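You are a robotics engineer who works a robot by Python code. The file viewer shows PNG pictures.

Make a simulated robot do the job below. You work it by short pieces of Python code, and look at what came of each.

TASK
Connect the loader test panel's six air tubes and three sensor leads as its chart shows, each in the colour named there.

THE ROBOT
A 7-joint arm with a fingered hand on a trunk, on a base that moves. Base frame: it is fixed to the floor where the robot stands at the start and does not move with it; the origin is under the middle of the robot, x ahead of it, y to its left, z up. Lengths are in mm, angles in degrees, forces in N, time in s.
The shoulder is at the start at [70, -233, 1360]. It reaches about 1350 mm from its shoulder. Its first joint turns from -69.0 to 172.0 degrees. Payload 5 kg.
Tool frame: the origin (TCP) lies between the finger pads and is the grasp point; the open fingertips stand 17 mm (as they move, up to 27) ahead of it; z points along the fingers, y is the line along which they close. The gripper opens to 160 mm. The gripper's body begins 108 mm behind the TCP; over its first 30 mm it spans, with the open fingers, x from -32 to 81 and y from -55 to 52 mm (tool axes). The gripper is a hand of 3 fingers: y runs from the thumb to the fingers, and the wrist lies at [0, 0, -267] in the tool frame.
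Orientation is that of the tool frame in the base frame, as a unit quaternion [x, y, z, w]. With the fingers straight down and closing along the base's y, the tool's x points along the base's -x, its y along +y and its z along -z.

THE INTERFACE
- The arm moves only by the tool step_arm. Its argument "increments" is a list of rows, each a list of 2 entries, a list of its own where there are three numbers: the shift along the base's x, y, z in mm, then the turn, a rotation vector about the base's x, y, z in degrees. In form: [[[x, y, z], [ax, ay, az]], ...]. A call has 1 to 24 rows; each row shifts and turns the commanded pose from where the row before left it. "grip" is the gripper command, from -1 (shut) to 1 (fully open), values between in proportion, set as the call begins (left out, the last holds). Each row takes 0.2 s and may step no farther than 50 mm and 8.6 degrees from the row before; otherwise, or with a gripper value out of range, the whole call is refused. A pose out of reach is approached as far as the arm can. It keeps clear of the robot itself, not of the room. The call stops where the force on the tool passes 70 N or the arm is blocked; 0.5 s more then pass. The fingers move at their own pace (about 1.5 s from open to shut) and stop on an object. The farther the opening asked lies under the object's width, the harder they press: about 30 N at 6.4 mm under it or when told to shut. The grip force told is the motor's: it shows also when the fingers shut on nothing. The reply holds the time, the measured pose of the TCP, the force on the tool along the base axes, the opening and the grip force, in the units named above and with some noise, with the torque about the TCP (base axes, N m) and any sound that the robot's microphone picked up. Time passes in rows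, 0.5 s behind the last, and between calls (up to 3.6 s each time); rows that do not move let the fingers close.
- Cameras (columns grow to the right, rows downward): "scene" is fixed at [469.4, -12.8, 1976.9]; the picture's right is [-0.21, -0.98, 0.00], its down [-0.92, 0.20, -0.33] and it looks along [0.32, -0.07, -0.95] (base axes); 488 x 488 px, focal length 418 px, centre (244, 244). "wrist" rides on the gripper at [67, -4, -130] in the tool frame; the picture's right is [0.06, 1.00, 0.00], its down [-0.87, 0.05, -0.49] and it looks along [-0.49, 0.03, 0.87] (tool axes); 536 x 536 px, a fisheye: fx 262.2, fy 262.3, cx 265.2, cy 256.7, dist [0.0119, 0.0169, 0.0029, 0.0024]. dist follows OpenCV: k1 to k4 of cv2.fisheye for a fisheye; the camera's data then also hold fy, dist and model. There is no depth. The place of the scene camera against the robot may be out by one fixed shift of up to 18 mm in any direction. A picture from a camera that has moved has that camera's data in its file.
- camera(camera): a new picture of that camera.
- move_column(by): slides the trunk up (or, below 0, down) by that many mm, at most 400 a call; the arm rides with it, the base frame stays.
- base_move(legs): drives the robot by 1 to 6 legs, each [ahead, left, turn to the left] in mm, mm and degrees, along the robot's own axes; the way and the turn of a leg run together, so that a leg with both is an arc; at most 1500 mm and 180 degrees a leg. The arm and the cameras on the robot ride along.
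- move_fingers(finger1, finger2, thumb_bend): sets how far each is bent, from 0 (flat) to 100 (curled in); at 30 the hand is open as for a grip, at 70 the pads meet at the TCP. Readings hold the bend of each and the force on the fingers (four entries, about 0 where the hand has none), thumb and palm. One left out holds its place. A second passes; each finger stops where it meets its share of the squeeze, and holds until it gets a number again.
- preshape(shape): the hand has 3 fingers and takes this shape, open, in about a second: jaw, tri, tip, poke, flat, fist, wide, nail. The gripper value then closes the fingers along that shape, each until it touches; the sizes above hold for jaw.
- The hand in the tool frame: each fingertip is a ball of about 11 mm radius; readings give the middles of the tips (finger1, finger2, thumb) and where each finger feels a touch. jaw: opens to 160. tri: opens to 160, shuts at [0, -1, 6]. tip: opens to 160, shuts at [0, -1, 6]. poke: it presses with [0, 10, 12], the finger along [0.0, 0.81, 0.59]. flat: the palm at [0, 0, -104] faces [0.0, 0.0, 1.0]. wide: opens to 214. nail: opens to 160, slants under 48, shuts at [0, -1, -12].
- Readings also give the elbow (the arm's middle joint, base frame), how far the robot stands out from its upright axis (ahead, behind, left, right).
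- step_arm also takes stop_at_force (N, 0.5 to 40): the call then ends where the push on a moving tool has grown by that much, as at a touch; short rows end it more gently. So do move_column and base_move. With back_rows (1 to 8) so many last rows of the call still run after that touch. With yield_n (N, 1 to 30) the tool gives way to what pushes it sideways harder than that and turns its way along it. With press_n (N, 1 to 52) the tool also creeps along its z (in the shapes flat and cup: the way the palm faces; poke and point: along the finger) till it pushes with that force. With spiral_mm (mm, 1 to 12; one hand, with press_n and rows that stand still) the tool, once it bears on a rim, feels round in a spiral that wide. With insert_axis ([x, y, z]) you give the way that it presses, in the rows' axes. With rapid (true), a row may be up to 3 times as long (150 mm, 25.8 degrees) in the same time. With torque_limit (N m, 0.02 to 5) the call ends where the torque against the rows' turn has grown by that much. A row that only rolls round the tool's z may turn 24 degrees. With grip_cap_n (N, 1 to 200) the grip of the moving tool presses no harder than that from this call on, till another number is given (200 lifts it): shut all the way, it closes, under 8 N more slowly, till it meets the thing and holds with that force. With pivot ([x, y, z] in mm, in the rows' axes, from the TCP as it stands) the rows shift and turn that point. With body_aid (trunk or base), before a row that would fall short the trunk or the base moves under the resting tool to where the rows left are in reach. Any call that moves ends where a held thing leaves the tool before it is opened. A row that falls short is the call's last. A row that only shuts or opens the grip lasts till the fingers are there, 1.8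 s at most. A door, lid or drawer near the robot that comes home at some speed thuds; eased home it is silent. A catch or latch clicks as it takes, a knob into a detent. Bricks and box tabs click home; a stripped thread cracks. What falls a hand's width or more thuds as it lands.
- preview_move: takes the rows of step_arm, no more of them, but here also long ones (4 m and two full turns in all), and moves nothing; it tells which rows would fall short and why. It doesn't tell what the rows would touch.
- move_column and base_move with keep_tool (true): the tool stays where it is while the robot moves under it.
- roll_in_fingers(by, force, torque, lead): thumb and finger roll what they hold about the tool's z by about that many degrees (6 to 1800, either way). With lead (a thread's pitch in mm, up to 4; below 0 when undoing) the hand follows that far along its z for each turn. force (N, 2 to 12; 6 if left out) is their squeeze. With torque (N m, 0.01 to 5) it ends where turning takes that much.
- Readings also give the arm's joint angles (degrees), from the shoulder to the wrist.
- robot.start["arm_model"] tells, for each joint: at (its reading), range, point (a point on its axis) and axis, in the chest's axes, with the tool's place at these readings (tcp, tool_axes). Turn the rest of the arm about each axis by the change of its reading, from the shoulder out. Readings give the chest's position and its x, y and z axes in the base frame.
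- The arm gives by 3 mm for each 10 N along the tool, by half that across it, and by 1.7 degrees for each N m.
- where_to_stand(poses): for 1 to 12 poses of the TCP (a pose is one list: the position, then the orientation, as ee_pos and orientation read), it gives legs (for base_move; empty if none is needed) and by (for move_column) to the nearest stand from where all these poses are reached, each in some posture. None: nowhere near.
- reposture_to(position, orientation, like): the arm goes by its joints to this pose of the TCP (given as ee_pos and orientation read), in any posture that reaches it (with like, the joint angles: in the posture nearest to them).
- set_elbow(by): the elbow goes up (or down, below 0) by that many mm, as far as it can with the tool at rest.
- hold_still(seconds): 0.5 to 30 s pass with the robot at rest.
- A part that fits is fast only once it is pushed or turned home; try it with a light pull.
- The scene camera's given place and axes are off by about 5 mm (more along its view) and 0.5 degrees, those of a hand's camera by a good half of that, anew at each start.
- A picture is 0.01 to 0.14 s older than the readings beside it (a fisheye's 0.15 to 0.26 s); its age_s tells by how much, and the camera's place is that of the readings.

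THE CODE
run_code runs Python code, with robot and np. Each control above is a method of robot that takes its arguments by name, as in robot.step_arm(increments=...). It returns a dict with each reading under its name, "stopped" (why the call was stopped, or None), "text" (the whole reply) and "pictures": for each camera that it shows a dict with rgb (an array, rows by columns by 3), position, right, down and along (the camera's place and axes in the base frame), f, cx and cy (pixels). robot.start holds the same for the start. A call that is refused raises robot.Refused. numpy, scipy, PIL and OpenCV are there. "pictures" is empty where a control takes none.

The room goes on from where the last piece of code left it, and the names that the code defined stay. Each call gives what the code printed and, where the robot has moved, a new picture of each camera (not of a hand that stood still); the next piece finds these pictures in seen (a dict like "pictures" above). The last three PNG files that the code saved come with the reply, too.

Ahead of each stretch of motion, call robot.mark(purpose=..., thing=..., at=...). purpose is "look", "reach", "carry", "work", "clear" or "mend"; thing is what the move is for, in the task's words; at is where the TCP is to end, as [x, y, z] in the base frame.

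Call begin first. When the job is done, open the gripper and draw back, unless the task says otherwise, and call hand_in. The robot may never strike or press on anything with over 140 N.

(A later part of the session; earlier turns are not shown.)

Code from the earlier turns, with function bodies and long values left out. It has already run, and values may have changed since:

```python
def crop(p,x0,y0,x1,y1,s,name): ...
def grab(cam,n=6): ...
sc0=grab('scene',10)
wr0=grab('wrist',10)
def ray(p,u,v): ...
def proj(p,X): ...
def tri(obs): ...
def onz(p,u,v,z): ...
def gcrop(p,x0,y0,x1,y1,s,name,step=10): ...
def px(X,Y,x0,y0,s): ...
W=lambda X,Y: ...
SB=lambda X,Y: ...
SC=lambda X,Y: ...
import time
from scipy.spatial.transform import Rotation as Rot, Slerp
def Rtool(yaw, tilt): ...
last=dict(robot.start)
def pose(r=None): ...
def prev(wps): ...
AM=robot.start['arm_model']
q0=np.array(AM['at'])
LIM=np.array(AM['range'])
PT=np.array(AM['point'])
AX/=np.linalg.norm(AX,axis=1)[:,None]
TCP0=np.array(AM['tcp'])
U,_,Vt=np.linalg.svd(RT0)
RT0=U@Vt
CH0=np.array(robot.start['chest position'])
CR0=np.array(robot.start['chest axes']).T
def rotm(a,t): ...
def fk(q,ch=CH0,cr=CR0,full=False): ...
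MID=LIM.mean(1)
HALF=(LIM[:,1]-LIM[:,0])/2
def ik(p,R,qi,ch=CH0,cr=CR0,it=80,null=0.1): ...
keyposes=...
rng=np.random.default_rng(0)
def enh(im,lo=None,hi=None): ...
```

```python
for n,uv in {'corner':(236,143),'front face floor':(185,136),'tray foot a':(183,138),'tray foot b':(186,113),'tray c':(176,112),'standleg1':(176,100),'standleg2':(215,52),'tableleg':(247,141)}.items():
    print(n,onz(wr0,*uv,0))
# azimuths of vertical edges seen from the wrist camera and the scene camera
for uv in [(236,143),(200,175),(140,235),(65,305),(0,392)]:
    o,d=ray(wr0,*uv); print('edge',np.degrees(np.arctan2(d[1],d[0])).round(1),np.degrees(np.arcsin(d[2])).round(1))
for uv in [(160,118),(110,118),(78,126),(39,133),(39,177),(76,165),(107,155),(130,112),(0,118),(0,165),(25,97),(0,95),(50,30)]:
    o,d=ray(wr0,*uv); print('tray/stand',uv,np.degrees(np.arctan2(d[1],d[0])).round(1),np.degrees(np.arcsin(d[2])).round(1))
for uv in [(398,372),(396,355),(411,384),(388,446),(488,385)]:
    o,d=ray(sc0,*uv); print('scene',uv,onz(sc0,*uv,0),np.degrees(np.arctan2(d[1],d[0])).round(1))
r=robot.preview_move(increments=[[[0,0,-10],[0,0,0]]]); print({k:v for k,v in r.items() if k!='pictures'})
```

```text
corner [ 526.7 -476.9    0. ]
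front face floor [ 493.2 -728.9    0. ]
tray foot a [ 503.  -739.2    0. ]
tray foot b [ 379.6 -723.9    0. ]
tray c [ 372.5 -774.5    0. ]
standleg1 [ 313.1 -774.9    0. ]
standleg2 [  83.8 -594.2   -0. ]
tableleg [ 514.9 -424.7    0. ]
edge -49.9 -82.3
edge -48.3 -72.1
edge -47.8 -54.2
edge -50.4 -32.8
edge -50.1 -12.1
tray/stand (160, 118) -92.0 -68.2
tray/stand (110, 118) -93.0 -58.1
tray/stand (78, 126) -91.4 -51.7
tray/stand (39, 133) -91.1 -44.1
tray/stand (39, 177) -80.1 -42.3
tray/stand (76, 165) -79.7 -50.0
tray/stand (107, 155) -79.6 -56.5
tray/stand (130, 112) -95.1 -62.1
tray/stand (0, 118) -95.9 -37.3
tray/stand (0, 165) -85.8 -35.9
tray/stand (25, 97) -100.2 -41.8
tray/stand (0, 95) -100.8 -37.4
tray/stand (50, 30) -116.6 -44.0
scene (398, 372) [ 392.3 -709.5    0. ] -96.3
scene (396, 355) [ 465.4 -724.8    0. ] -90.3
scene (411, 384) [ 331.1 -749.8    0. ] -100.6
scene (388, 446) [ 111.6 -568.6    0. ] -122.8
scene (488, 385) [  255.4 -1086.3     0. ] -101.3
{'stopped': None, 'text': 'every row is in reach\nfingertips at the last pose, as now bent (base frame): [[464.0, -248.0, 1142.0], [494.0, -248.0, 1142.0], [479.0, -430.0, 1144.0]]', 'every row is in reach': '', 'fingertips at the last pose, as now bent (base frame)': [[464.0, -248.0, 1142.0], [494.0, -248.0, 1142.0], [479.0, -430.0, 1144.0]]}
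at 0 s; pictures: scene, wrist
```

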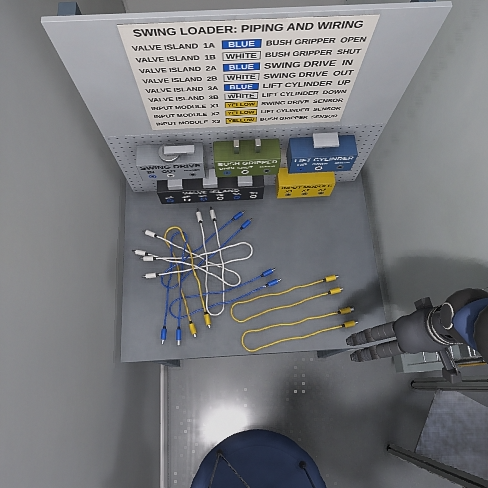

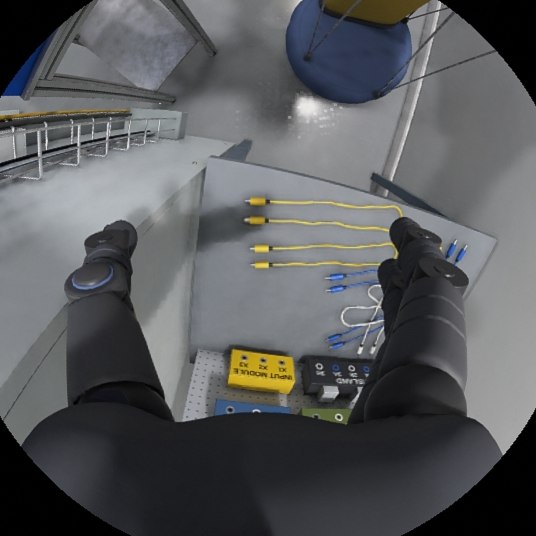

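```python
YAW=-8.4
av=np.array([np.cos(np.radians(YAW)),np.sin(np.radians(YAW)),0]); bv=np.array([-av[1],av[0],0]); zv=np.array([0,0,1.])
def ab(X): X=np.asarray(X,float); return X[...,0]*av[0]+X[...,1]*av[1], X[...,0]*bv[0]+X[...,1]*bv[1]
aC,bC=ab([527,-477,0]); aT,bT=ab([380,-724,0]); _,bW=ab([621,320,0]); aE,_=ab([533,-187,0]); aF,_=ab([998,-155,0])
print(aC,bC,aT,bT,bW,aE,aF)
def quad(u,v): # distance to region u>0,v>0
    return np.where((u>0)&(v>0),-np.minimum(u,v),np.hypot(np.maximum(-u,0),np.maximum(-v,0)))
def roomd(X):
    a,b=ab(X); z=X[...,2]
    d=np.stack([bW-b,quad(a-aC,bC-b),quad(a-aT,bT-b),quad(a-aE,775-z),aF-a,quad(-560-X[...,1],1150-z)])
    return d.min(0)
def armclear(q,ch=CH0,cr=CR0):
    p,R,pts,axs=fk(q,ch,cr,True)
    t=np.linspace(0,1,7)[:,None]
    P=np.r_[pts[2]+(pts[3]-pts[2])*t,pts[3]+(pts[4]-pts[3])*t,[pts[5],pts[6]]]
    rad=np.r_[np.full(7,75),np.full(7,65),[60,50]]
    return (roomd(P)-rad).min()
def chest(dx,dy,h,dz):
    Rz=Rot.from_euler('z',h,degrees=True).as_matrix()
    return np.array([dx,dy,CH0[2]+dz]),Rz
def ik0(p,R,qi,ch,cr,it=25):
    q=np.array(qi,float)
    for k in range(it):
        a,A,pts,axs=fk(q,ch,cr,True)
        e=np.r_[p-a,Rot.from_matrix(R@A.T).as_rotvec()*300]
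        if np.linalg.norm(e)<0.3: break
        J=np.r_[np.cross(axs,a-pts).T,axs.T*300]
        dq=J.T@np.linalg.solve(J@J.T+50*np.eye(6),e)
        dq*=min(1,0.5/np.abs(dq).max()); q=q+np.degrees(dq)
    return (q+180)%360-180,np.linalg.norm(e),J if k else None
def manifold(p,R,qi,ch,cr,step=6,n=70):
    q,e,_=ik0(p,R,qi,ch,cr,60)
    if e>1: return []
    out=[q]
    for sgn in (1,-1):
        u=q.copy(); pv=None
        for i in range(n):
            a,A,pts,axs=fk(u,ch,cr,True); J=np.r_[np.cross(axs,a-pts).T,axs.T*300]
            v=np.linalg.svd(J)[2][-1]
            v=v*sgn*np.sign(v[2]+1e-9) if pv is None else v*np.sign(v@pv)
            pv=v; u,e,_=ik0(p,R,u+v*step,ch,cr,6)
            if e>2: break
            out.append(u)
            if np.min(HALF-np.abs(u-MID))<-40: break
    return out
def marg(q): return np.min(HALF-np.abs(q-MID))
seeds=[np.array([70,20,-80,80,-50,-30,30.]),np.array([20,10,0,80,0,-60,0.])]
def best(p,R,ch,cr):
    B=None
    for s in seeds:
        s=s.copy()
        for q in manifold(np.array(p,float),R,s,ch,cr):
            m=marg(q)
            if m<-15: continue
            c=armclear(q,ch,cr); sc=min(m,c/3)
            if B is None or sc>B[0]: B=(sc,q,m,c)
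    return B
keyposes['bF']=([950,-110,785],Rtool(-60,32)); keyposes['wF']=([985,0,785],Rtool(0,32))
t0=time.time()
for cfg in [(0,0,0,0),(0,0,0,170),(0,80,0,170),(100,70,0,170),(-150,100,0,170),(0,80,-15,170),(0,80,20,170)]:
    ch,cr=chest(*cfg); print(cfg)
    for k,(p,R) in keyposes.items():
        B=best(p,R,ch,cr)
        print('   ',k,None if B is None else (B[1].round(0),round(B[2]),round(B[3]),fk(B[1],ch,cr,True)[2][3].round(0)))
print(time.time()-t0)
```

```text
-70.,   -7.,  126.]), 14, 74, array([ 628., -208., 1336.]))
    wF (array([ 43.,  11., -41.,  75., -50., -69.,  -3.]), 34, 97, array([ 468., -315.,  976.]))
(0, 0, 0, 170)
    yR (array([  81.,   17., -138.,   79.,  -69.,  -11.,  161.]), 9, 41, array([ 600., -370., 1423.]))
    yR2 (array([   4.,   26.,  -27.,  102.,   -8., -109.,   35.]), 6, 22, array([ 135., -463., 1025.]))
    X3 (array([ 20.,   8.,   3.,  78., -11., -67., -73.]), 31, 80, array([ 294., -313., 1023.]))
    1A (array([ 56.,   4., -73.,  51., -41., -53.,  22.]), 27, 86, array([ 542., -229., 1229.]))
    up (array([ 55.,   0., -51.,  61., -55., -72.,  19.]), 23, 70, array([ 540., -204., 1228.]))
    upR (array([ 24.,   4.,  11.,  92.,  -9., -84., -84.]), 27, 83, array([ 327., -275., 1034.]))
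    wL (array([ 61.,   8., -92.,  54., -41.,  -1., -37.]), 31, 124, array([ 556., -266., 1256.]))
    wL2 (array([ 60.,  10., -92.,  61., -43.,  -0., -43.]), 33, 110, array([ 551., -293., 1252.]))
    back (array([  73.,   -3., -124.,   55.,  -64.,   34., -109.]), 20, 106, array([ 596., -164., 1352.]))
    back2 (array([  76.,    2., -129.,   56.,  -67.,   36., -125.]), 17, 135, array([ 606., -216., 1370.]))
    b (array([  79.,    3., -135.,   73.,  -72.,  -11.,  158.]), 12, 140, array([ 615., -232., 1403.]))
    bF (array([ 38.,   3., -48.,  54.,  20., -84., -12.]), 26, 74, array([ 437., -234., 1107.]))
    wF (array([  67.,   12., -106.,   59.,  -36.,  -31.,   39.]), 35, 97, array([ 576., -310., 1306.]))
(0, 80, 0, 170)
    yR (array([  79.,   26., -133.,   79.,  -70.,  -17.,  154.]), 14, 38, array([ 570., -369., 1412.]))
    yR2 (array([   1.,   30.,  -23.,  102.,   -2., -105.,   26.]), 10, 67, array([ 113., -418., 1040.]))
    X3 (array([ 21.,  13.,   7.,  75., -21., -64., -68.]), 36, 80, array([ 301., -275., 1035.]))
    1A (array([ 63.,  11., -87.,  57., -45., -43.,  36.]), 34, 86, array([ 564., -217., 1277.]))
    up (array([ 41.,   1., -34.,  73., -17., -82., -32.]), 24, 70, array([ 456., -139., 1125.]))
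    upR (array([ 26.,   5.,  20.,  89., -18., -83., -84.]), 28, 84, array([ 343., -207., 1044.]))
    wL (array([ 60.,  15., -90.,  59., -42.,  -1., -40.]), 38, 125, array([ 545., -255., 1255.]))
    wL2 (array([ 60.,  17., -93.,  66., -43.,   1., -44.]), 40, 121, array([ 542., -281., 1260.]))
    back (array([  75.,    4., -126.,   63.,  -61.,   33., -109.]), 21, 106, array([ 606., -154., 1370.]))
    back2 (array([  76.,    8., -129.,   60.,  -67.,   33., -128.]), 17, 130, array([ 606., -201., 1378.]))
    b (array([  80.,   11., -135.,   77.,  -71.,  -16.,  154.]), 12, 140, array([ 610., -225., 1407.]))
    bF (array([ 36.,   9., -44.,  58.,  16., -84., -12.]), 31, 74, array([ 420., -208., 1097.]))
    wF (array([ 33.,  12., -38.,  65., -20., -57., -35.]), 35, 97, array([ 396., -244., 1085.]))
(100, 70, 0, 170)
    yR (array([   7.,   28.,  -27.,   98.,    0., -106.,   26.]), 9, 74, array([ 258., -411., 1037.]))
    yR2 (array([  -8.,   34.,  -23.,  112.,   -2., -106.,   31.]), 9, 27, array([ 133., -458., 1056.]))
    X3 (array([ 11.,  10.,  12.,  90., -25., -69., -67.]), 33, 80, array([ 308., -261.,  996.]))
    1A (array([ 66.,  15., -98.,  74., -51., -46.,  56.]), 33, 86, array([ 670., -266., 1305.]))
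    up (array([ 36.,   2., -32.,  85., -52., -89.,   2.]), 25, 70, array([ 521., -163., 1094.]))
    upR (array([  21.,    1.,   13.,  101.,   53.,  -89., -148.]), 24, 87, array([ 399., -176., 1019.]))
    wL (array([  67.,   19., -110.,   78.,  -28.,   -4.,  -22.]), 37, 112, array([ 662., -308., 1311.]))
    wL2 (array([  68.,   21., -111.,   83.,  -29.,   -3.,  -29.]), 36, 97, array([ 659., -323., 1315.]))
    back (array([  74.,    9., -121.,   79.,  -59.,   22., -100.]), 25, 117, array([ 699., -216., 1358.]))
    back2 (array([  76.,   15., -126.,   79.,  -63.,   24., -116.]), 21, 118, array([ 697., -271., 1382.]))
    b (array([  16.,   23.,  -45.,   96.,    1., -108.,   28.]), 7, 129, array([ 338., -356., 1033.]))
    bF (array([ 31.,  11., -53.,  70.,  58., -90., -44.]), 25, 74, array([ 471., -239., 1065.]))
    wF (array([ 28.,  19., -46.,  81., -24., -62., -21.]), 42, 97, array([ 447., -320., 1071.]))
(-150, 100, 0, 170)
    yR (array([ 38.,  19., -26.,  52., -60., -91.,  72.]), 24, 136, array([ 276., -298., 1133.]))
    yR2 (array([  79.,   29., -131.,   77.,  -69.,  -18.,  149.]), 15, 83, array([ 407., -375., 1410.]))
    X3 (array([ 42.,  17.,  -6.,  42., -20., -50., -64.]), 40, 80, array([ 306., -285., 1156.]))
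    1A None
    up (array([ 66.,  -1., -55.,  32., -41., -52.,  -1.]), 22, 70, array([ 439.,  -83., 1326.]))
    upR (array([ 41.,  10.,  13.,  62., -10., -72., -86.]), 33, 87, array([ 305., -233., 1138.]))
    wL (array([  54.,  -12.,   23.,   13.,  -13.,  -58., -160.]), 11, 125, array([ 386.,  -28., 1237.]))
    wL2 (array([  69.,    2., -119.,   32.,  -30.,   33.,  -35.]), 25, 140, array([ 437., -110., 1317.]))
    back (array([  50.,  -11.,   16.,   17.,  -55., -104.,  161.]), 11, 128, array([ 365.,  -30., 1205.]))
    back2 (array([  53.,   -4.,   10.,   13.,  -49., -103.,  142.]), 11, 137, array([ 388.,  -92., 1225.]))
    b (array([ 41.,  11., -37.,  52., -58., -90.,  69.]), 25, 140, array([ 306., -216., 1135.]))
    bF None
    wF (array([ 51.,  -1., -28.,  24., -11., -41., -56.]), 22, 97, array([ 373., -104., 1202.]))
(0, 80, -15, 170)
    yR (array([  27.,   16.,  -43.,   77.,   -2., -101.,   23.]), 14, 132, array([ 236., -353., 1057.]))
    yR2 (array([  15.,   25.,  -41.,   96.,   -1., -105.,   25.]), 10, 77, array([ 108., -408., 1038.]))
    X3 (array([ 30.,   5., -10.,  65., -18., -61., -69.]), 28, 80, array([ 297., -285., 1067.]))
    1A (array([ 54.,  -8., -71.,  44., -32., -51.,   2.]), 15, 86, array([ 474., -166., 1219.]))
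    up (array([ 66.,  -8., -74.,  53., -58., -52.,  30.]), 15, 70, array([ 526., -174., 1318.]))
    upR (array([ 32.,  -0.,   2.,  80., -19., -79., -78.]), 23, 75, array([ 322., -244., 1074.]))
    wL (array([ 61.,  -6., -95.,  43., -44.,   6., -46.]), 17, 125, array([ 499., -193., 1263.]))
    wL2 (array([ 60.,  -2., -93.,  51., -49.,   4., -53.]), 21, 140, array([ 488., -230., 1251.]))
    back (array([  69.,  -16., -122.,   41.,  -76.,   32., -127.]), 7, 93, array([ 525., -101., 1322.]))
    back2 (array([  73.,  -14., -135.,   41.,  -74.,   41., -140.]), 9, 135, array([ 537., -135., 1347.]))
    b (array([  30.,    8.,  -55.,   76.,   -2., -101.,   23.]), 14, 140, array([ 286., -284., 1060.]))
    bF (array([ 48.,  -5., -58.,  42., -21., -76.,  24.]), 18, 74, array([ 436., -195., 1170.]))
    wF (array([ 55.,   2., -81.,  50., -33., -38.,   3.]), 25, 97, array([ 460., -261., 1216.]))
(0, 80, 20, 170)
    yR (array([  78.,   51., -132.,   89.,  -68.,  -21.,  159.]), 13, 38, array([ 625., -378., 1429.]))
    yR2 (array([ -20.,   29.,    4.,  109.,    1., -103.,   25.]), 12, 71, array([ 112., -414., 1058.]))
    X3 (array([  9.,  16.,  35.,  84., -28., -67., -67.]), 39, 80, array([ 313., -237., 1010.]))
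    1A (array([ 27.,  21., -24.,  76., -16., -71., -24.]), 44, 86, array([ 457., -198., 1074.]))
    up (array([ 31.,  15., -13.,  86., -32., -88., -20.]), 27, 70, array([ 480., -139., 1083.]))
    upR (array([  23.,    8.,   40.,   96.,   37.,  -87., -141.]), 28, 87, array([ 401., -122., 1032.]))
    wL (array([  65.,   39., -105.,   76.,  -26.,    1.,  -22.]), 42, 125, array([ 640., -278., 1334.]))
    wL2 (array([  66.,   41., -106.,   81.,  -26.,    2.,  -29.]), 41, 121, array([ 636., -295., 1339.]))
    back (array([  73.,   31., -118.,   78.,  -58.,   25., -103.]), 26, 114, array([ 674., -193., 1372.]))
    back2 (array([  76.,   35., -125.,   76.,  -61.,   27., -120.]), 22, 123, array([ 673., -237., 1400.]))
    b (array([  78.,   35., -131.,   88.,  -72.,  -21.,  161.]), 11, 140, array([ 675., -239., 1412.]))
    bF (array([ 23.,  25., -26.,  73.,  17., -89., -11.]), 26, 74, array([ 433., -242., 1069.]))
    wF (array([ 19.,  26., -18.,  78., -23., -60., -29.]), 49, 97, array([ 410., -270., 1063.]))
68.52748465538025
at 0 s; pictures: none, as the robot has not moved
```

```python
TH=28
kp={'y4':([720,-325,785],Rtool(-91,TH)),'y1':([580,-345,785],Rtool(-91,TH)),'b1':([745,-150,785],Rtool(-80,TH)),'bF':([950,-110,785],Rtool(-62,TH)),
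'X3':([950,-357,840],Rtool(YAW,TH)),'upR':([940,-380,1003],Rtool(YAW,TH)),'1A':([1012,94,840],Rtool(YAW,TH)),'upL':([1015,130,1003],Rtool(YAW,TH)),
'wL':([960,200,785],Rtool(50,TH)),'wL2':([830,220,785],Rtool(85,TH)),'back':([655,190,785],Rtool(165,TH)),'back2':([675,60,785],Rtool(180,TH))}
print(list(kp))
t0=time.time()
for cfg in [(-80,100,0,180),(-80,100,0,90),(-40,95,0,180),(0,90,0,180),(-80,100,10,180),(-120,100,10,180),(-40,95,10,180),(-120,100,18,180)]:
    ch,cr=chest(*cfg); s=''
    for k,(p,R) in kp.items():
        B=best(p,R,ch,cr)
        s+=' %s'%('  --   ' if B is None else '%2d/%3d/%4d'%(B[2],B[3],B[1][2]))
    print(cfg,s)
print(time.time()-t0)
```

```text
['y4', 'y1', 'b1', 'bF', 'X3', 'upR', '1A', 'upL', 'wL', 'wL2', 'back', 'back2']
(-80, 100, 0, 180)  18/147/ -22 14/118/ -19 17/147/ -35 24/ 63/ -34 41/ 67/  -4 32/ 73/  16 24/ 71/ -58 25/ 70/ -82 19/ 91/-119 29/117/ -98 18/ 50/-127 14/125/-132
(-80, 100, 0, 90)  13/ 45/-133  7/ 22/-124 13/147/-131 28/ 63/ -34 38/ 67/   4 26/ 74/  18 28/ 72/ -84 23/ 70/ -35 28/ 91/ -91 34/117/ -98 20/ 57/-126 15/132/-131
(-40, 95, 0, 180)  16/146/ -21 13/107/ -17 15/146/ -36 28/ 63/ -36 40/ 67/   1 30/ 73/  18 28/ 72/ -86 23/ 70/ -32 27/ 91/ -89 33/117/ -93 21/ 58/-125 18/135/-128
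(0, 90, 0, 180)  14/138/ -20 13/ 92/ -17 14/147/-129 30/ 63/ -37 39/ 67/   4 27/ 74/  20 32/ 72/ -86 23/ 70/ -30 31/ 91/ -97 36/117/ -92 22/ 65/-124 19/141/-127
(-80, 100, 10, 180)  17/146/ -10 14/121/  -5 16/147/-130 35/ 63/ -27 46/ 67/   9 32/ 73/  28 38/ 71/ -84 26/ 70/ -18 38/ 91/ -95 44/117/-102 20/ 59/-126 18/134/-126
(-120, 100, 10, 180)  19/143/ -25 15/132/  -6 18/147/ -24 32/ 63/ -26 48/ 67/   3 25/ 73/  31 27/ 72/ -84 25/ 70/ -80 26/ 91/-120 39/117/-104 19/ 51/-127 15/125/-129
(-40, 95, 10, 180)  15/146/ -10 14/112/  -3 16/147/-130 32/ 63/ -28 43/ 67/  14 28/ 74/  31 35/ 72/ -84 26/ 70/ -19 34/ 91/ -34 44/117/-102 24/ 64/-122 20/141/-125
(-120, 100, 18, 180)  19/ 63/-127 15/140/   5 18/147/-128 25/ 63/ -70 50/ 67/  15 25/ 73/  94 38/ 72/ -82 31/ 70/ -11 36/ 91/ -93 45/117/-101 22/ 57/-124 18/132/-128
80.9753680229187
at 0 s; pictures: none, as the robot has not moved
```

```python
for uv in [(416,24),(400,90),(382,172)]:
    X=onz(wr0,*uv,0); print(X,ab(X))
for uv in [(168,370),(168,480)]:
    X=onz(sc0,*uv,0); print(X,ab(X))
ch,cr=chest(-20,70,0,180)
def simj(qa,qb,ch,cr,n=11):
    pa=fk(qa,ch,cr)[0]; pb=fk(qb,ch,cr)[0]
    for t in np.linspace(0,1,n):
        q=qa+(qb-qa)*t; p,R,pts,_=fk(q,ch,cr,True)
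        u=(pb-pa)/np.linalg.norm(pb-pa); dev=np.linalg.norm(np.cross(p-pa,u))
        print(round(t,2),'tcp',p.round(0),'dev',round(dev),'z',R[:,2].round(1),'elbow',pts[3].round(0),'clear',round(armclear(q,ch,cr)),'tcpclear',round(float(roomd(p))))
for p,R in [([700,-280,960],Rtool(-30,TH)),([720,-270,900],Rtool(-91,TH)),([720,-325,785],Rtool(-91,TH))]:
    ms=manifold(np.array(p,float),R,np.array([20,10,0,80,0,-60,0.]),ch,cr,step=10)
    print(p)
    for q in sorted(ms,key=lambda q:q[2]):
        if marg(q)>0: print('  ',q.round(0),round(marg(q)),round(armclear(q,ch,cr)),fk(q,ch,cr,True)[2][3].round(0))
```

```text
[-211.2  356.9    0. ] (np.float64(-261.0766300294552), np.float64(322.2159660085696))
[159.7 304.2   0. ] (np.float64(113.52843694614815), np.float64(324.2198839217797))
[598.6 274.6   0. ] (np.float64(552.0709514510731), np.float64(359.09042077057967))
[617.1 308.4   0. ] (np.float64(565.4703697501235), np.float64(395.24977858903463))
[179.6 374.4   0. ] (np.float64(122.93411844597259), np.float64(396.62588704814505))
[700, -280, 960]
   [  17.   33.  -38.  111.   79. -100.  -98.] 5 39 [ 214. -446. 1088.]
   [ 14.  31. -34. 111.  71. -99. -95.] 13 54 [ 197. -431. 1073.]
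   [ 12.  29. -30. 112.  64. -98. -91.] 17 69 [ 182. -416. 1060.]
   [ 10.  27. -26. 113.  56. -97. -86.] 18 83 [ 168. -402. 1049.]
   [  8.  26. -23. 113.  48. -96. -82.] 19 96 [ 156. -389. 1040.]
   [  7.  24. -20. 114.  40. -95. -77.] 20 108 [ 145. -377. 1032.]
   [  6.  23. -17. 114.  32. -95. -72.] 20 121 [ 136. -364. 1025.]
   [  5.  21. -14. 114.  24. -94. -67.] 21 133 [ 129. -352. 1019.]
   [  4.  19. -11. 114.  16. -94. -62.] 21 145 [ 123. -340. 1014.]
   [  4.  18.  -8. 115.   8. -94. -57.] 21 158 [ 120. -327. 1009.]
   [  3.  16.  -6. 115.   0. -94. -52.] 21 171 [ 118. -314. 1005.]
   [  3.  15.  -3. 115.  -8. -94. -47.] 21 169 [ 117. -301. 1001.]
   [  4.  13.  -0. 114. -16. -94. -42.] 21 161 [ 119. -287.  998.]
   [  4.  12.   2. 114. -24. -94. -37.] 21 153 [ 122. -273.  995.]
   [  4.  10.   5. 114. -32. -95. -32.] 20 146 [ 127. -258.  993.]
   [  5.   8.   7. 114. -40. -95. -27.] 20 139 [ 134. -243.  992.]
   [  6.   6.  10. 113. -48. -96. -22.] 19 133 [ 143. -227.  991.]
   [  7.   4.  12. 113. -56. -97. -17.] 18 127 [ 153. -209.  990.]
   [  8.   2.  15. 112. -64. -98. -13.] 17 122 [ 164. -188.  991.]
   [ 10.  -1.  18. 111. -72. -99.  -9.] 12 118 [ 178. -166.  994.]
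   [  11.   -3.   22.  110.  -80. -101.   -5.] 4 116 [ 193. -140.  998.]
[720, -270, 900]
   [  23.   26.  -36.   94.   23. -114.    4.] 1 97 [ 273. -388. 1080.]
   [  21.   25.  -32.   94.   15. -114.    9.] 1 110 [ 264. -375. 1070.]
   [  20.   23.  -28.   95.    7. -114.   13.] 1 124 [ 256. -361. 1060.]
   [  19.   21.  -24.   95.   -0. -114.   18.] 1 139 [ 250. -346. 1051.]
   [  18.   19.  -20.   95.   -8. -114.   22.] 1 155 [ 246. -330. 1044.]
   [  17.   17.  -17.   94.  -16. -114.   27.] 1 173 [ 243. -312. 1037.]
   [  17.   15.  -13.   94.  -24. -115.   31.] 0 179 [ 242. -294. 1031.]
[720, -325, 785]
   [  29.   27.  -55.   74.   81. -109.  -41.] 3 103 [ 319. -382. 1103.]
   [  27.   26.  -51.   75.   74. -107.  -37.] 8 105 [ 304. -380. 1093.]
   [  25.   26.  -47.   77.   67. -105.  -32.] 10 107 [ 291. -378. 1085.]
   [  24.   26.  -44.   79.   59. -104.  -26.] 11 108 [ 279. -377. 1078.]
   [  22.   25.  -41.   80.   52. -103.  -21.] 12 109 [ 269. -376. 1073.]
   [  21.   25.  -39.   81.   44. -102.  -15.] 13 110 [ 259. -375. 1068.]
   [  20.   25.  -36.   82.   37. -101.   -9.] 14 112 [ 251. -373. 1063.]
   [  19.   24.  -33.   83.   29. -101.   -4.] 14 114 [ 243. -371. 1059.]
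   [  18.   24.  -31.   83.   21. -101.    2.] 14 117 [ 237. -368. 1055.]
   [  17.   23.  -28.   84.   14. -100.    8.] 15 121 [ 232. -364. 1052.]
   [  16.   23.  -26.   84.    6. -100.   13.] 15 125 [ 229. -360. 1049.]
   [  16.   22.  -23.   84.   -2. -100.   19.] 15 130 [ 227. -355. 1046.]
   [  16.   21.  -21.   84.  -10. -100.   25.] 15 136 [ 226. -349. 1043.]
   [  16.   20.  -19.   83.  -18. -100.   31.] 15 134 [ 227. -343. 1041.]
   [  16.   19.  -16.   83.  -25. -101.   36.] 14 131 [ 229. -336. 1039.]
   [  16.   18.  -14.   82.  -33. -101.   42.] 14 129 [ 232. -328. 1038.]
   [  17.   17.  -12.   81.  -41. -102.   48.] 13 127 [ 236. -320. 1037.]
   [  17.   16.  -10.   80.  -49. -102.   54.] 13 126 [ 242. -311. 1036.]
   [  18.   15.   -8.   79.  -56. -103.   59.] 12 126 [ 249. -302. 1036.]
   [  18.   14.   -6.   78.  -64. -104.   65.] 11 127 [ 256. -291. 1036.]
   [  19.   12.   -3.   76.  -71. -106.   70.] 9 129 [ 264. -278. 1036.]
   [  20.   11.   -0.   74.  -79. -108.   75.] 5 134 [ 273. -263. 1037.]
at 0 s; pictures: none, as the robot has not moved
```

```python
im=enh(wr0['rgb'],60,230).copy()
gcrop(im,330,0,480,220,5,'a.png',10)
gcrop(enh(sc0['rgb'],40,200),120,340,260,488,6,'b.png',10)
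for b in (320,360,400):
    print(b,[proj(wr0,a*av+b*bv).round(0) for a in (-200,100,500)],[proj(sc0,a*av+b*bv).round(0) for a in (150,500)])
```

```text
320 [array([413.,  34.]), array([400.,  87.]), array([379., 160.])] [array([186., 472.]), array([185., 384.])]
360 [array([420.,  38.]), array([407.,  90.]), array([385., 163.])] [array([177., 472.]), array([176., 385.])]
400 [array([426.,  41.]), array([413.,  93.]), array([392., 165.])] [array([167., 473.]), array([167., 385.])]
at 0 s; pictures: a.png, b.png
```

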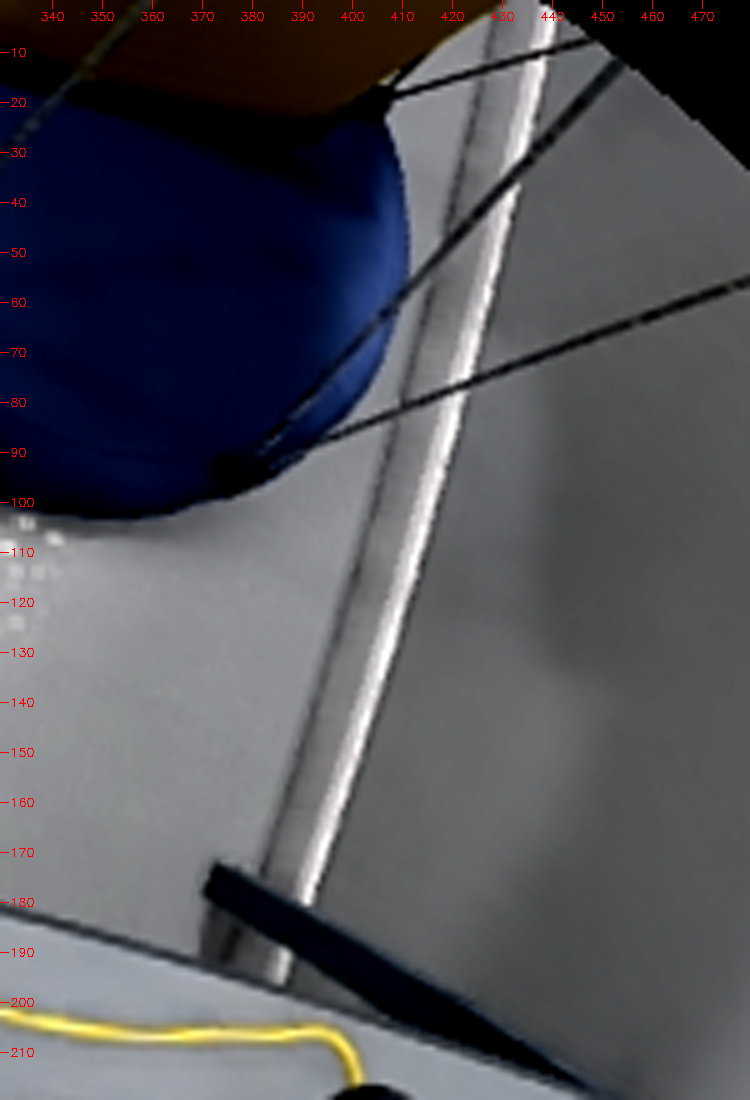

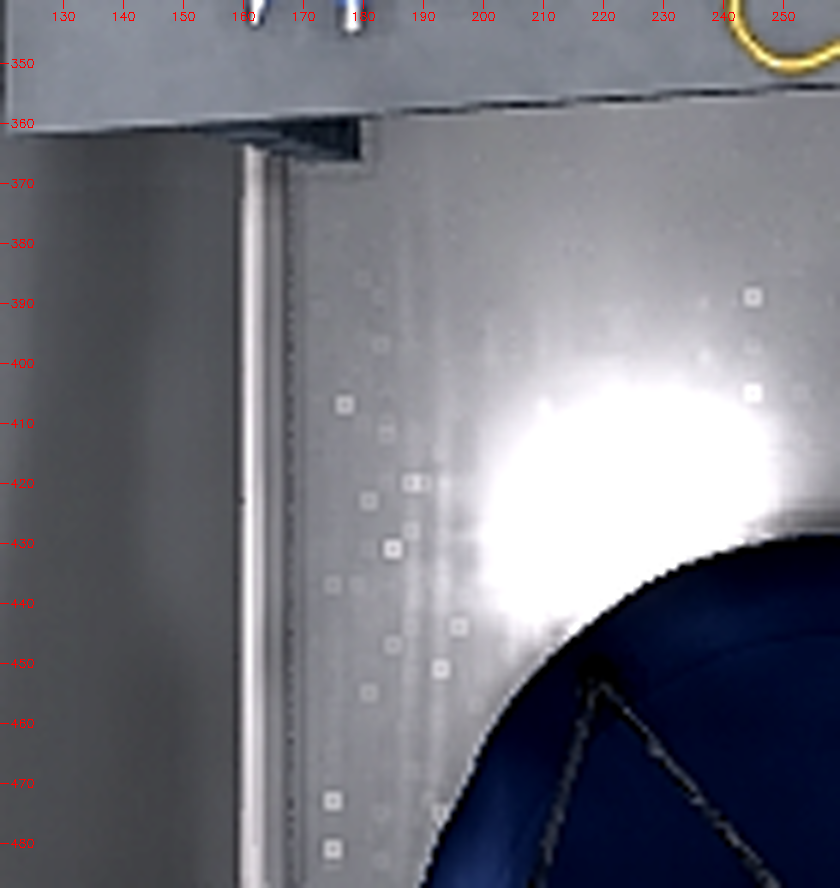

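```python
bW=370
ch,cr=chest(-40,50,0,180)
def pick(p,R,ch,cr,seed=None,ref=None,w=0.0):
    seed=np.array([20,10,0,80,0,-60,0.]) if seed is None else np.array(seed,float)
    ms=manifold(np.array(p,float),R,seed,ch,cr,step=5,n=90)
    sc=[min(marg(q),armclear(q,ch,cr)/3,25)-(0 if ref is None else w*np.linalg.norm(q-ref)) for q in ms]
    return ms[int(np.argmax(sc))]
for p,R in [([690,-250,900],Rtool(-50,TH)),([700,-280,860],Rtool(-80,TH))]:
    qb=pick(p,R,ch,cr,ref=np.array([20,22,-22,80,-5,-95,20]),w=0.05); print(qb,marg(qb))
    simj(q0,qb,ch,cr)
```

```text
[ 10.3  23.  -22.3 106.1  -8.4 -98.2  -9.8] 16.82548374375955
0.0 tcp [ 434. -279. 1344.] dev 0 z [ 0. -0. -1.] elbow [ 191. -582. 1896.] clear 159 tcpclear 219
0.1 tcp [ 517. -295. 1342.] dev 73 z [ 0.3  0.2 -1. ] elbow [ 148. -650. 1821.] clear 102 tcpclear 182
0.2 tcp [ 592. -331. 1344.] dev 148 z [ 0.5  0.2 -0.8] elbow [ 110. -700. 1732.] clear 51 tcpclear 154
0.3 tcp [ 653. -381. 1338.] dev 216 z [ 0.7  0.2 -0.7] elbow [  81. -730. 1632.] clear 7 tcpclear 113
0.4 tcp [ 698. -438. 1315.] dev 272 z [ 0.8  0.1 -0.6] elbow [  62. -738. 1527.] clear -31 tcpclear 64
0.5 tcp [ 725. -487. 1267.] dev 306 z [ 0.9 -0.1 -0.5] elbow [  54. -726. 1420.] clear -47 tcpclear 19
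0.6 tcp [ 737. -514. 1197.] dev 314 z [ 0.8 -0.2 -0.5] elbow [  57. -692. 1317.] clear -39 tcpclear -6
0.7 tcp [ 738. -507. 1112.] dev 288 z [ 0.8 -0.3 -0.6] elbow [  71. -639. 1223.] clear -4 tcpclear 1
0.8 tcp [ 730. -459. 1025.] dev 226 z [ 0.6 -0.4 -0.7] elbow [  94. -568. 1142.] clear -83 tcpclear 47
0.9 tcp [ 714. -371.  949.] dev 128 z [ 0.5 -0.4 -0.8] elbow [ 123. -483. 1078.] clear 2 tcpclear 132
1.0 tcp [ 690. -250.  900.] dev 0 z [ 0.3 -0.4 -0.9] elbow [ 156. -385. 1034.] clear 100 tcpclear 125
[  16.3   21.9  -26.1   94.4   -2.7 -105.9   12.9] 9.084751585357978
0.0 tcp [ 434. -279. 1344.] dev 0 z [ 0. -0. -1.] elbow [ 191. -582. 1896.] clear 159 tcpclear 219
0.1 tcp [ 532. -301. 1350.] dev 92 z [ 0.3  0.2 -0.9] elbow [ 145. -650. 1821.] clear 94 tcpclear 176
0.2 tcp [ 620. -351. 1362.] dev 186 z [ 0.6  0.2 -0.8] elbow [ 106. -700. 1731.] clear 31 tcpclear 139
0.3 tcp [ 687. -421. 1361.] dev 271 z [ 0.8  0.1 -0.6] elbow [  78. -730. 1630.] clear -24 tcpclear 79
0.4 tcp [ 732. -499. 1335.] dev 338 z [ 0.9 -0.  -0.5] elbow [  62. -738. 1523.] clear -67 tcpclear 8
0.5 tcp [ 755. -564. 1278.] dev 379 z [ 0.9 -0.2 -0.5] elbow [  60. -725. 1415.] clear -90 tcpclear -53
0.6 tcp [ 761. -599. 1191.] dev 384 z [ 0.8 -0.4 -0.5] elbow [  72. -689. 1312.] clear -84 tcpclear -86
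0.7 tcp [ 756. -588. 1089.] dev 347 z [ 0.7 -0.5 -0.6] elbow [  95. -634. 1220.] clear -45 tcpclear -77
0.8 tcp [ 744. -528.  988.] dev 267 z [ 0.5 -0.5 -0.7] elbow [ 128. -561. 1142.] clear -76 tcpclear -19
0.9 tcp [ 726. -421.  907.] dev 148 z [ 0.3 -0.5 -0.8] elbow [ 167. -473. 1083.] clear 12 tcpclear 84
1.0 tcp [ 700. -280.  860.] dev 0 z [ 0.1 -0.5 -0.9] elbow [ 208. -374. 1046.] clear 111 tcpclear 85
at 0 s; pictures: none, as the robot has not moved
```

```python
def pathcost(qs,ch,cr,n=12,verbose=False):
    mc=1e9; md=0; L=0; sink=0
    for qa,qb in zip(qs[:-1],qs[1:]):
        pa=fk(qa,ch,cr)[0]; pb=fk(qb,ch,cr)[0]; u=(pb-pa)/max(np.linalg.norm(pb-pa),1e-6); pp=pa
        for t in np.linspace(0,1,n):
            q=qa+(qb-qa)*t; p,R,pts,_=fk(q,ch,cr,True)
            mc=min(mc,armclear(q,ch,cr),float(roomd(p+R[:,1]*95))-20,float(roomd(p-R[:,1]*95))-20)
            md=max(md,np.linalg.norm(np.cross(p-pa,u))); L+=np.linalg.norm(p-pp); pp=p; sink=max(sink,min(pa[2],pb[2])-p[2])
    return mc,md,L,sink
pL=np.array([700,-250,930.]); RL=Rtool(-35,TH)
qb=pick(pL,RL,ch,cr,ref=np.array([20,22,-22,80,-5,-95,-20]),w=0.05); print(qb)
from scipy.optimize import minimize
def f(v):
    mc,md,L,sink=pathcost([q0,v,qb],ch,cr,9)
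    return L+10*max(0,90-mc)+5*max(0,md-100)+50*max(0,10-marg(v))+5*max(0,sink-10)+0.5*(np.abs(v-q0).max()+np.abs(qb-v).max())
res=minimize(f,(q0+qb)/2+[0,0,-20,10,0,0,0],method='Powell',options={'maxiter':8,'xtol':0.5,'ftol':1e-3})
qv=res.x; print(qv,pathcost([q0,qv,qb],ch,cr))
simj(q0,qv,ch,cr,7); simj(qv,qb,ch,cr,7)
```

```text
[  7.5  19.6 -15.1 109.8  -7.1 -94.1 -31.3]
[ -1.9  78.  -20.2 133.7 -23.2 -35.5  18.3] (np.float64(-76.47839019630578), np.float64(98.68582488775003), np.float64(618.4310840758981), 0)
0.0 tcp [ 434. -279. 1344.] dev 0 z [ 0. -0. -1.] elbow [ 191. -582. 1896.] clear 159 tcpclear 219
0.17 tcp [ 476. -292. 1318.] dev 17 z [ 0.2  0.1 -1. ] elbow [ 152. -640. 1834.] clear 115 tcpclear 192
0.33 tcp [ 516. -306. 1292.] dev 32 z [ 0.3  0.2 -0.9] elbow [ 119. -686. 1762.] clear 84 tcpclear 172
0.5 tcp [ 551. -318. 1263.] dev 42 z [ 0.5  0.3 -0.8] elbow [  91. -718. 1681.] clear 69 tcpclear 161
0.67 tcp [ 579. -326. 1227.] dev 42 z [ 0.6  0.3 -0.7] elbow [  71. -735. 1593.] clear 64 tcpclear 157
0.83 tcp [ 601. -325. 1185.] dev 29 z [ 0.7  0.3 -0.7] elbow [  60. -737. 1503.] clear 68 tcpclear 161
1.0 tcp [ 614. -311. 1136.] dev 0 z [ 0.8  0.2 -0.6] elbow [  58. -724. 1413.] clear 89 tcpclear 177
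0.0 tcp [ 614. -311. 1136.] dev 0 z [ 0.8  0.2 -0.6] elbow [  58. -724. 1413.] clear 89 tcpclear 177
0.17 tcp [ 665. -332. 1124.] dev 51 z [ 0.8  0.1 -0.6] elbow [  61. -695. 1324.] clear 79 tcpclear 163
0.33 tcp [ 699. -350. 1101.] dev 84 z [ 0.8 -0.1 -0.6] elbow [  69. -651. 1241.] clear 16 tcpclear 151
0.5 tcp [ 718. -356. 1065.] dev 99 z [ 0.8 -0.2 -0.6] elbow [  82. -594. 1167.] clear -58 tcpclear 147
0.67 tcp [ 723. -344. 1021.] dev 90 z [ 0.7 -0.3 -0.7] elbow [  97. -525. 1104.] clear -40 tcpclear 160
0.83 tcp [ 716. -310.  973.] dev 58 z [ 0.6 -0.3 -0.8] elbow [ 115. -446. 1054.] clear 39 tcpclear 193
1.0 tcp [ 700. -250.  930.] dev 0 z [ 0.4 -0.3 -0.9] elbow [ 133. -359. 1019.] clear 126 tcpclear 155
at 0 s; pictures: none, as the robot has not moved
```

```python
e1=np.array([229,-181,0.]); e1/=np.linalg.norm(e1); e2=np.array([e1[1],-e1[0],0])
def roomd(X):
    a,b=ab(X); z=X[...,2]; D=X-np.array([84,-570,0.])
    u=D@e1; v=D@e2
    st=np.sqrt(np.maximum(-u,0)**2+np.maximum(-v,0)**2+np.maximum(z-1050,0)**2)
    return np.stack([bW-b,quad(a-aC,bC-b),quad(a-aT,bT-b),quad(a-aE,775-z),aF-a,st]).min(0)
bestv=None
for s in [(q0+qb)/2+[0,0,-20,10,0,0,0], qv, np.array([30,70,-50,130,-40,-40,40.])]:
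    res=minimize(f,s,method='Powell',options={'maxiter':8,'xtol':0.5,'ftol':1e-3})
    print(res.fun,res.x,pathcost([q0,res.x,qb],ch,cr))
    if bestv is None or res.fun<bestv.fun: bestv=res
qv=bestv.x
simj(q0,qv,ch,cr,7); simj(qv,qb,ch,cr,7)
```

```text
1363.1114729426079 [ 22.3  79.1 -28.6 133.7 -28.9 -34.2  17.9] (np.float64(31.72538212499545), np.float64(101.17689895992991), np.float64(732.2154318211393), 0)
1248.2788345890322 [ 27.   83.7 -67.9 130.2  29.1 -23.2  18. ] (np.float64(37.518574665480784), np.float64(101.7767499577181), np.float64(650.4238763002804), np.float64(3.410605131648481e-13))
1524.260569302327 [ 14.8  80.5 -49.3 134.  -33.4 -41.5  38.5] (np.float64(18.544272964241486), np.float64(99.08721026539268), np.float64(750.5498924803518), 0)
0.0 tcp [ 434. -279. 1344.] dev 0 z [ 0. -0. -1.] elbow [ 191. -582. 1896.] clear 159 tcpclear 219
0.17 tcp [ 478. -282. 1322.] dev 6 z [ 0.2  0.2 -1. ] elbow [ 130. -638. 1847.] clear 101 tcpclear 201
0.33 tcp [ 527. -288. 1310.] dev 21 z [ 0.4  0.4 -0.8] elbow [  82. -683. 1782.] clear 67 tcpclear 189
0.5 tcp [ 574. -299. 1300.] dev 36 z [ 0.6  0.5 -0.6] elbow [  52. -715. 1704.] clear 54 tcpclear 183
0.67 tcp [ 613. -313. 1283.] dev 42 z [ 0.8  0.5 -0.4] elbow [  42. -734. 1621.] clear 44 tcpclear 175
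0.83 tcp [ 642. -322. 1252.] dev 31 z [ 0.9  0.4 -0.3] elbow [  52. -739. 1539.] clear 47 tcpclear 170
1.0 tcp [ 658. -320. 1206.] dev 0 z [ 0.9  0.3 -0.2] elbow [  83. -732. 1464.] clear 68 tcpclear 175
0.0 tcp [ 658. -320. 1206.] dev 0 z [ 0.9  0.3 -0.2] elbow [  83. -732. 1464.] clear 68 tcpclear 175
0.17 tcp [ 711. -291. 1171.] dev 50 z [ 0.9  0.2 -0.3] elbow [ 123. -705. 1373.] clear 94 tcpclear 211
0.33 tcp [ 751. -271. 1138.] dev 86 z [ 0.9  0.1 -0.3] elbow [ 150. -662. 1284.] clear 95 tcpclear 227
0.5 tcp [ 773. -262. 1100.] dev 101 z [ 0.9 -0.1 -0.4] elbow [ 163. -604. 1200.] clear 77 tcpclear 207
0.67 tcp [ 774. -260. 1053.] dev 94 z [ 0.8 -0.2 -0.6] elbow [ 164. -532. 1126.] clear 35 tcpclear 206
0.83 tcp [ 751. -258.  995.] dev 60 z [ 0.6 -0.3 -0.7] elbow [ 153. -449. 1065.] clear 65 tcpclear 220
1.0 tcp [ 700. -250.  930.] dev 0 z [ 0.4 -0.3 -0.9] elbow [ 133. -359. 1019.] clear 142 tcpclear 155
at 0 s; pictures: none, as the robot has not moved
```

```python
def rep(r,short=False):
    global last
    last=r
    keys=['ee_pos','contact_force','moment','opening','grip_force','joint angles','elbow']
    print(' | '.join('%s %s'%(k,r.get(k)) for k in keys), '| STOP' if r.get('stopped') else '', r.get('stopped') or '')
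    extra=[l for l in r['text'].split('\n') if l.split(':')[0] not in ('clock','ee_pos','orientation','contact_force','moment','opening','grip_force','shape','bend','finger forces','fingertips','joint angles','elbow','trunk travel left (down, up)','robot x, y, heading','stands out','chest position','chest axes')]
    if extra: print('    ',extra)
    return r
def chnow(): return np.array(last['chest position'],float), np.array(last['chest axes'],float).T
def qnow(): return np.array(last['joint angles'],float)
def quat(R): return [float(x) for x in Rot.from_matrix(R).as_quat()]
def L(v): return [float(x) for x in v]
robot.mark(purpose='reach',thing='yellow sensor lead plug',at=[700,-250,930])
r=rep(robot.base_move(legs=[[-40,50,0]])); print(r['robot x, y, heading'],r['chest position'])
r=rep(robot.move_column(by=180)); print(r['robot x, y, heading'],r['chest position'],r['chest axes'],r['trunk travel left (down, up)'])
print(fk(qnow(),*chnow())[0])
```

```text
ee_pos [438.7, -290.7, 1157.1] | contact_force [-0.2, -0.5, 1.0] | moment [0.01, 0.02, 0.03] | opening 160.0 | grip_force 0.1 | joint angles [-20.1, 131.8, 25.6, 141.9, -57.6, 22.3, 75.4] | elbow [194.9, -591.1, 1707.8]  
[-42.4, 47.8, 0.1] [-39.0, 43.8, 1359.5]
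ee_pos [438.9, -291.6, 1338.2] | contact_force [0.5, -0.3, -0.1] | moment [-0.03, 0.03, 0.02] | opening 160.0 | grip_force 0.0 | joint angles [-20.2, 131.9, 25.7, 142.0, -57.5, 22.2, 75.6] | elbow [195.5, -590.5, 1894.5]  
[-42.2, 47.6, 0.1] [-36.8, 42.0, 1539.4] [[1.0, -0.0001, -0.0028], [0.0001, 1.0, 0.0048], [0.0028, -0.0048, 1.0]] [-930.0, 10.0]
[ 436.7 -285.9 1340.2]
at 4 s; pictures: scene, wrist
```

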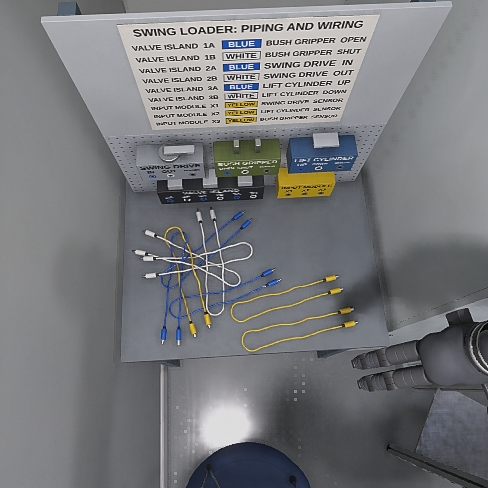

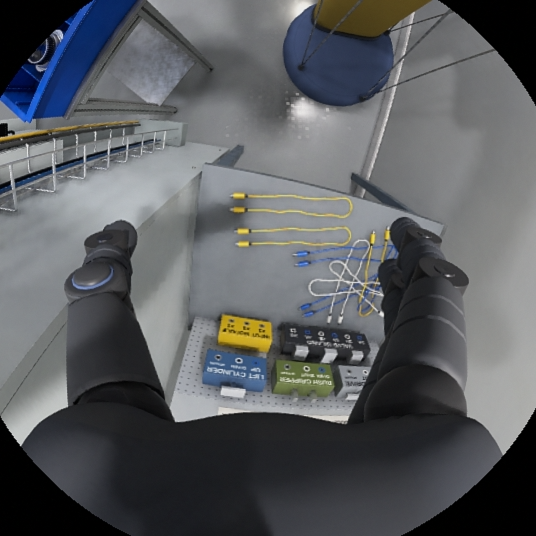

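```python
wr1=grab('wrist',6)
gcrop(enh(wr1['rgb'],0,200),0,0,240,200,5,'a.png',20)
gcrop(enh(wr0['rgb'],0,200),0,0,240,200,5,'b.png',20)
gcrop(wr1,190,170,400,420,5,'c.png',10)
```

```text
at 4 s; pictures: a.png, b.png, c.png
```

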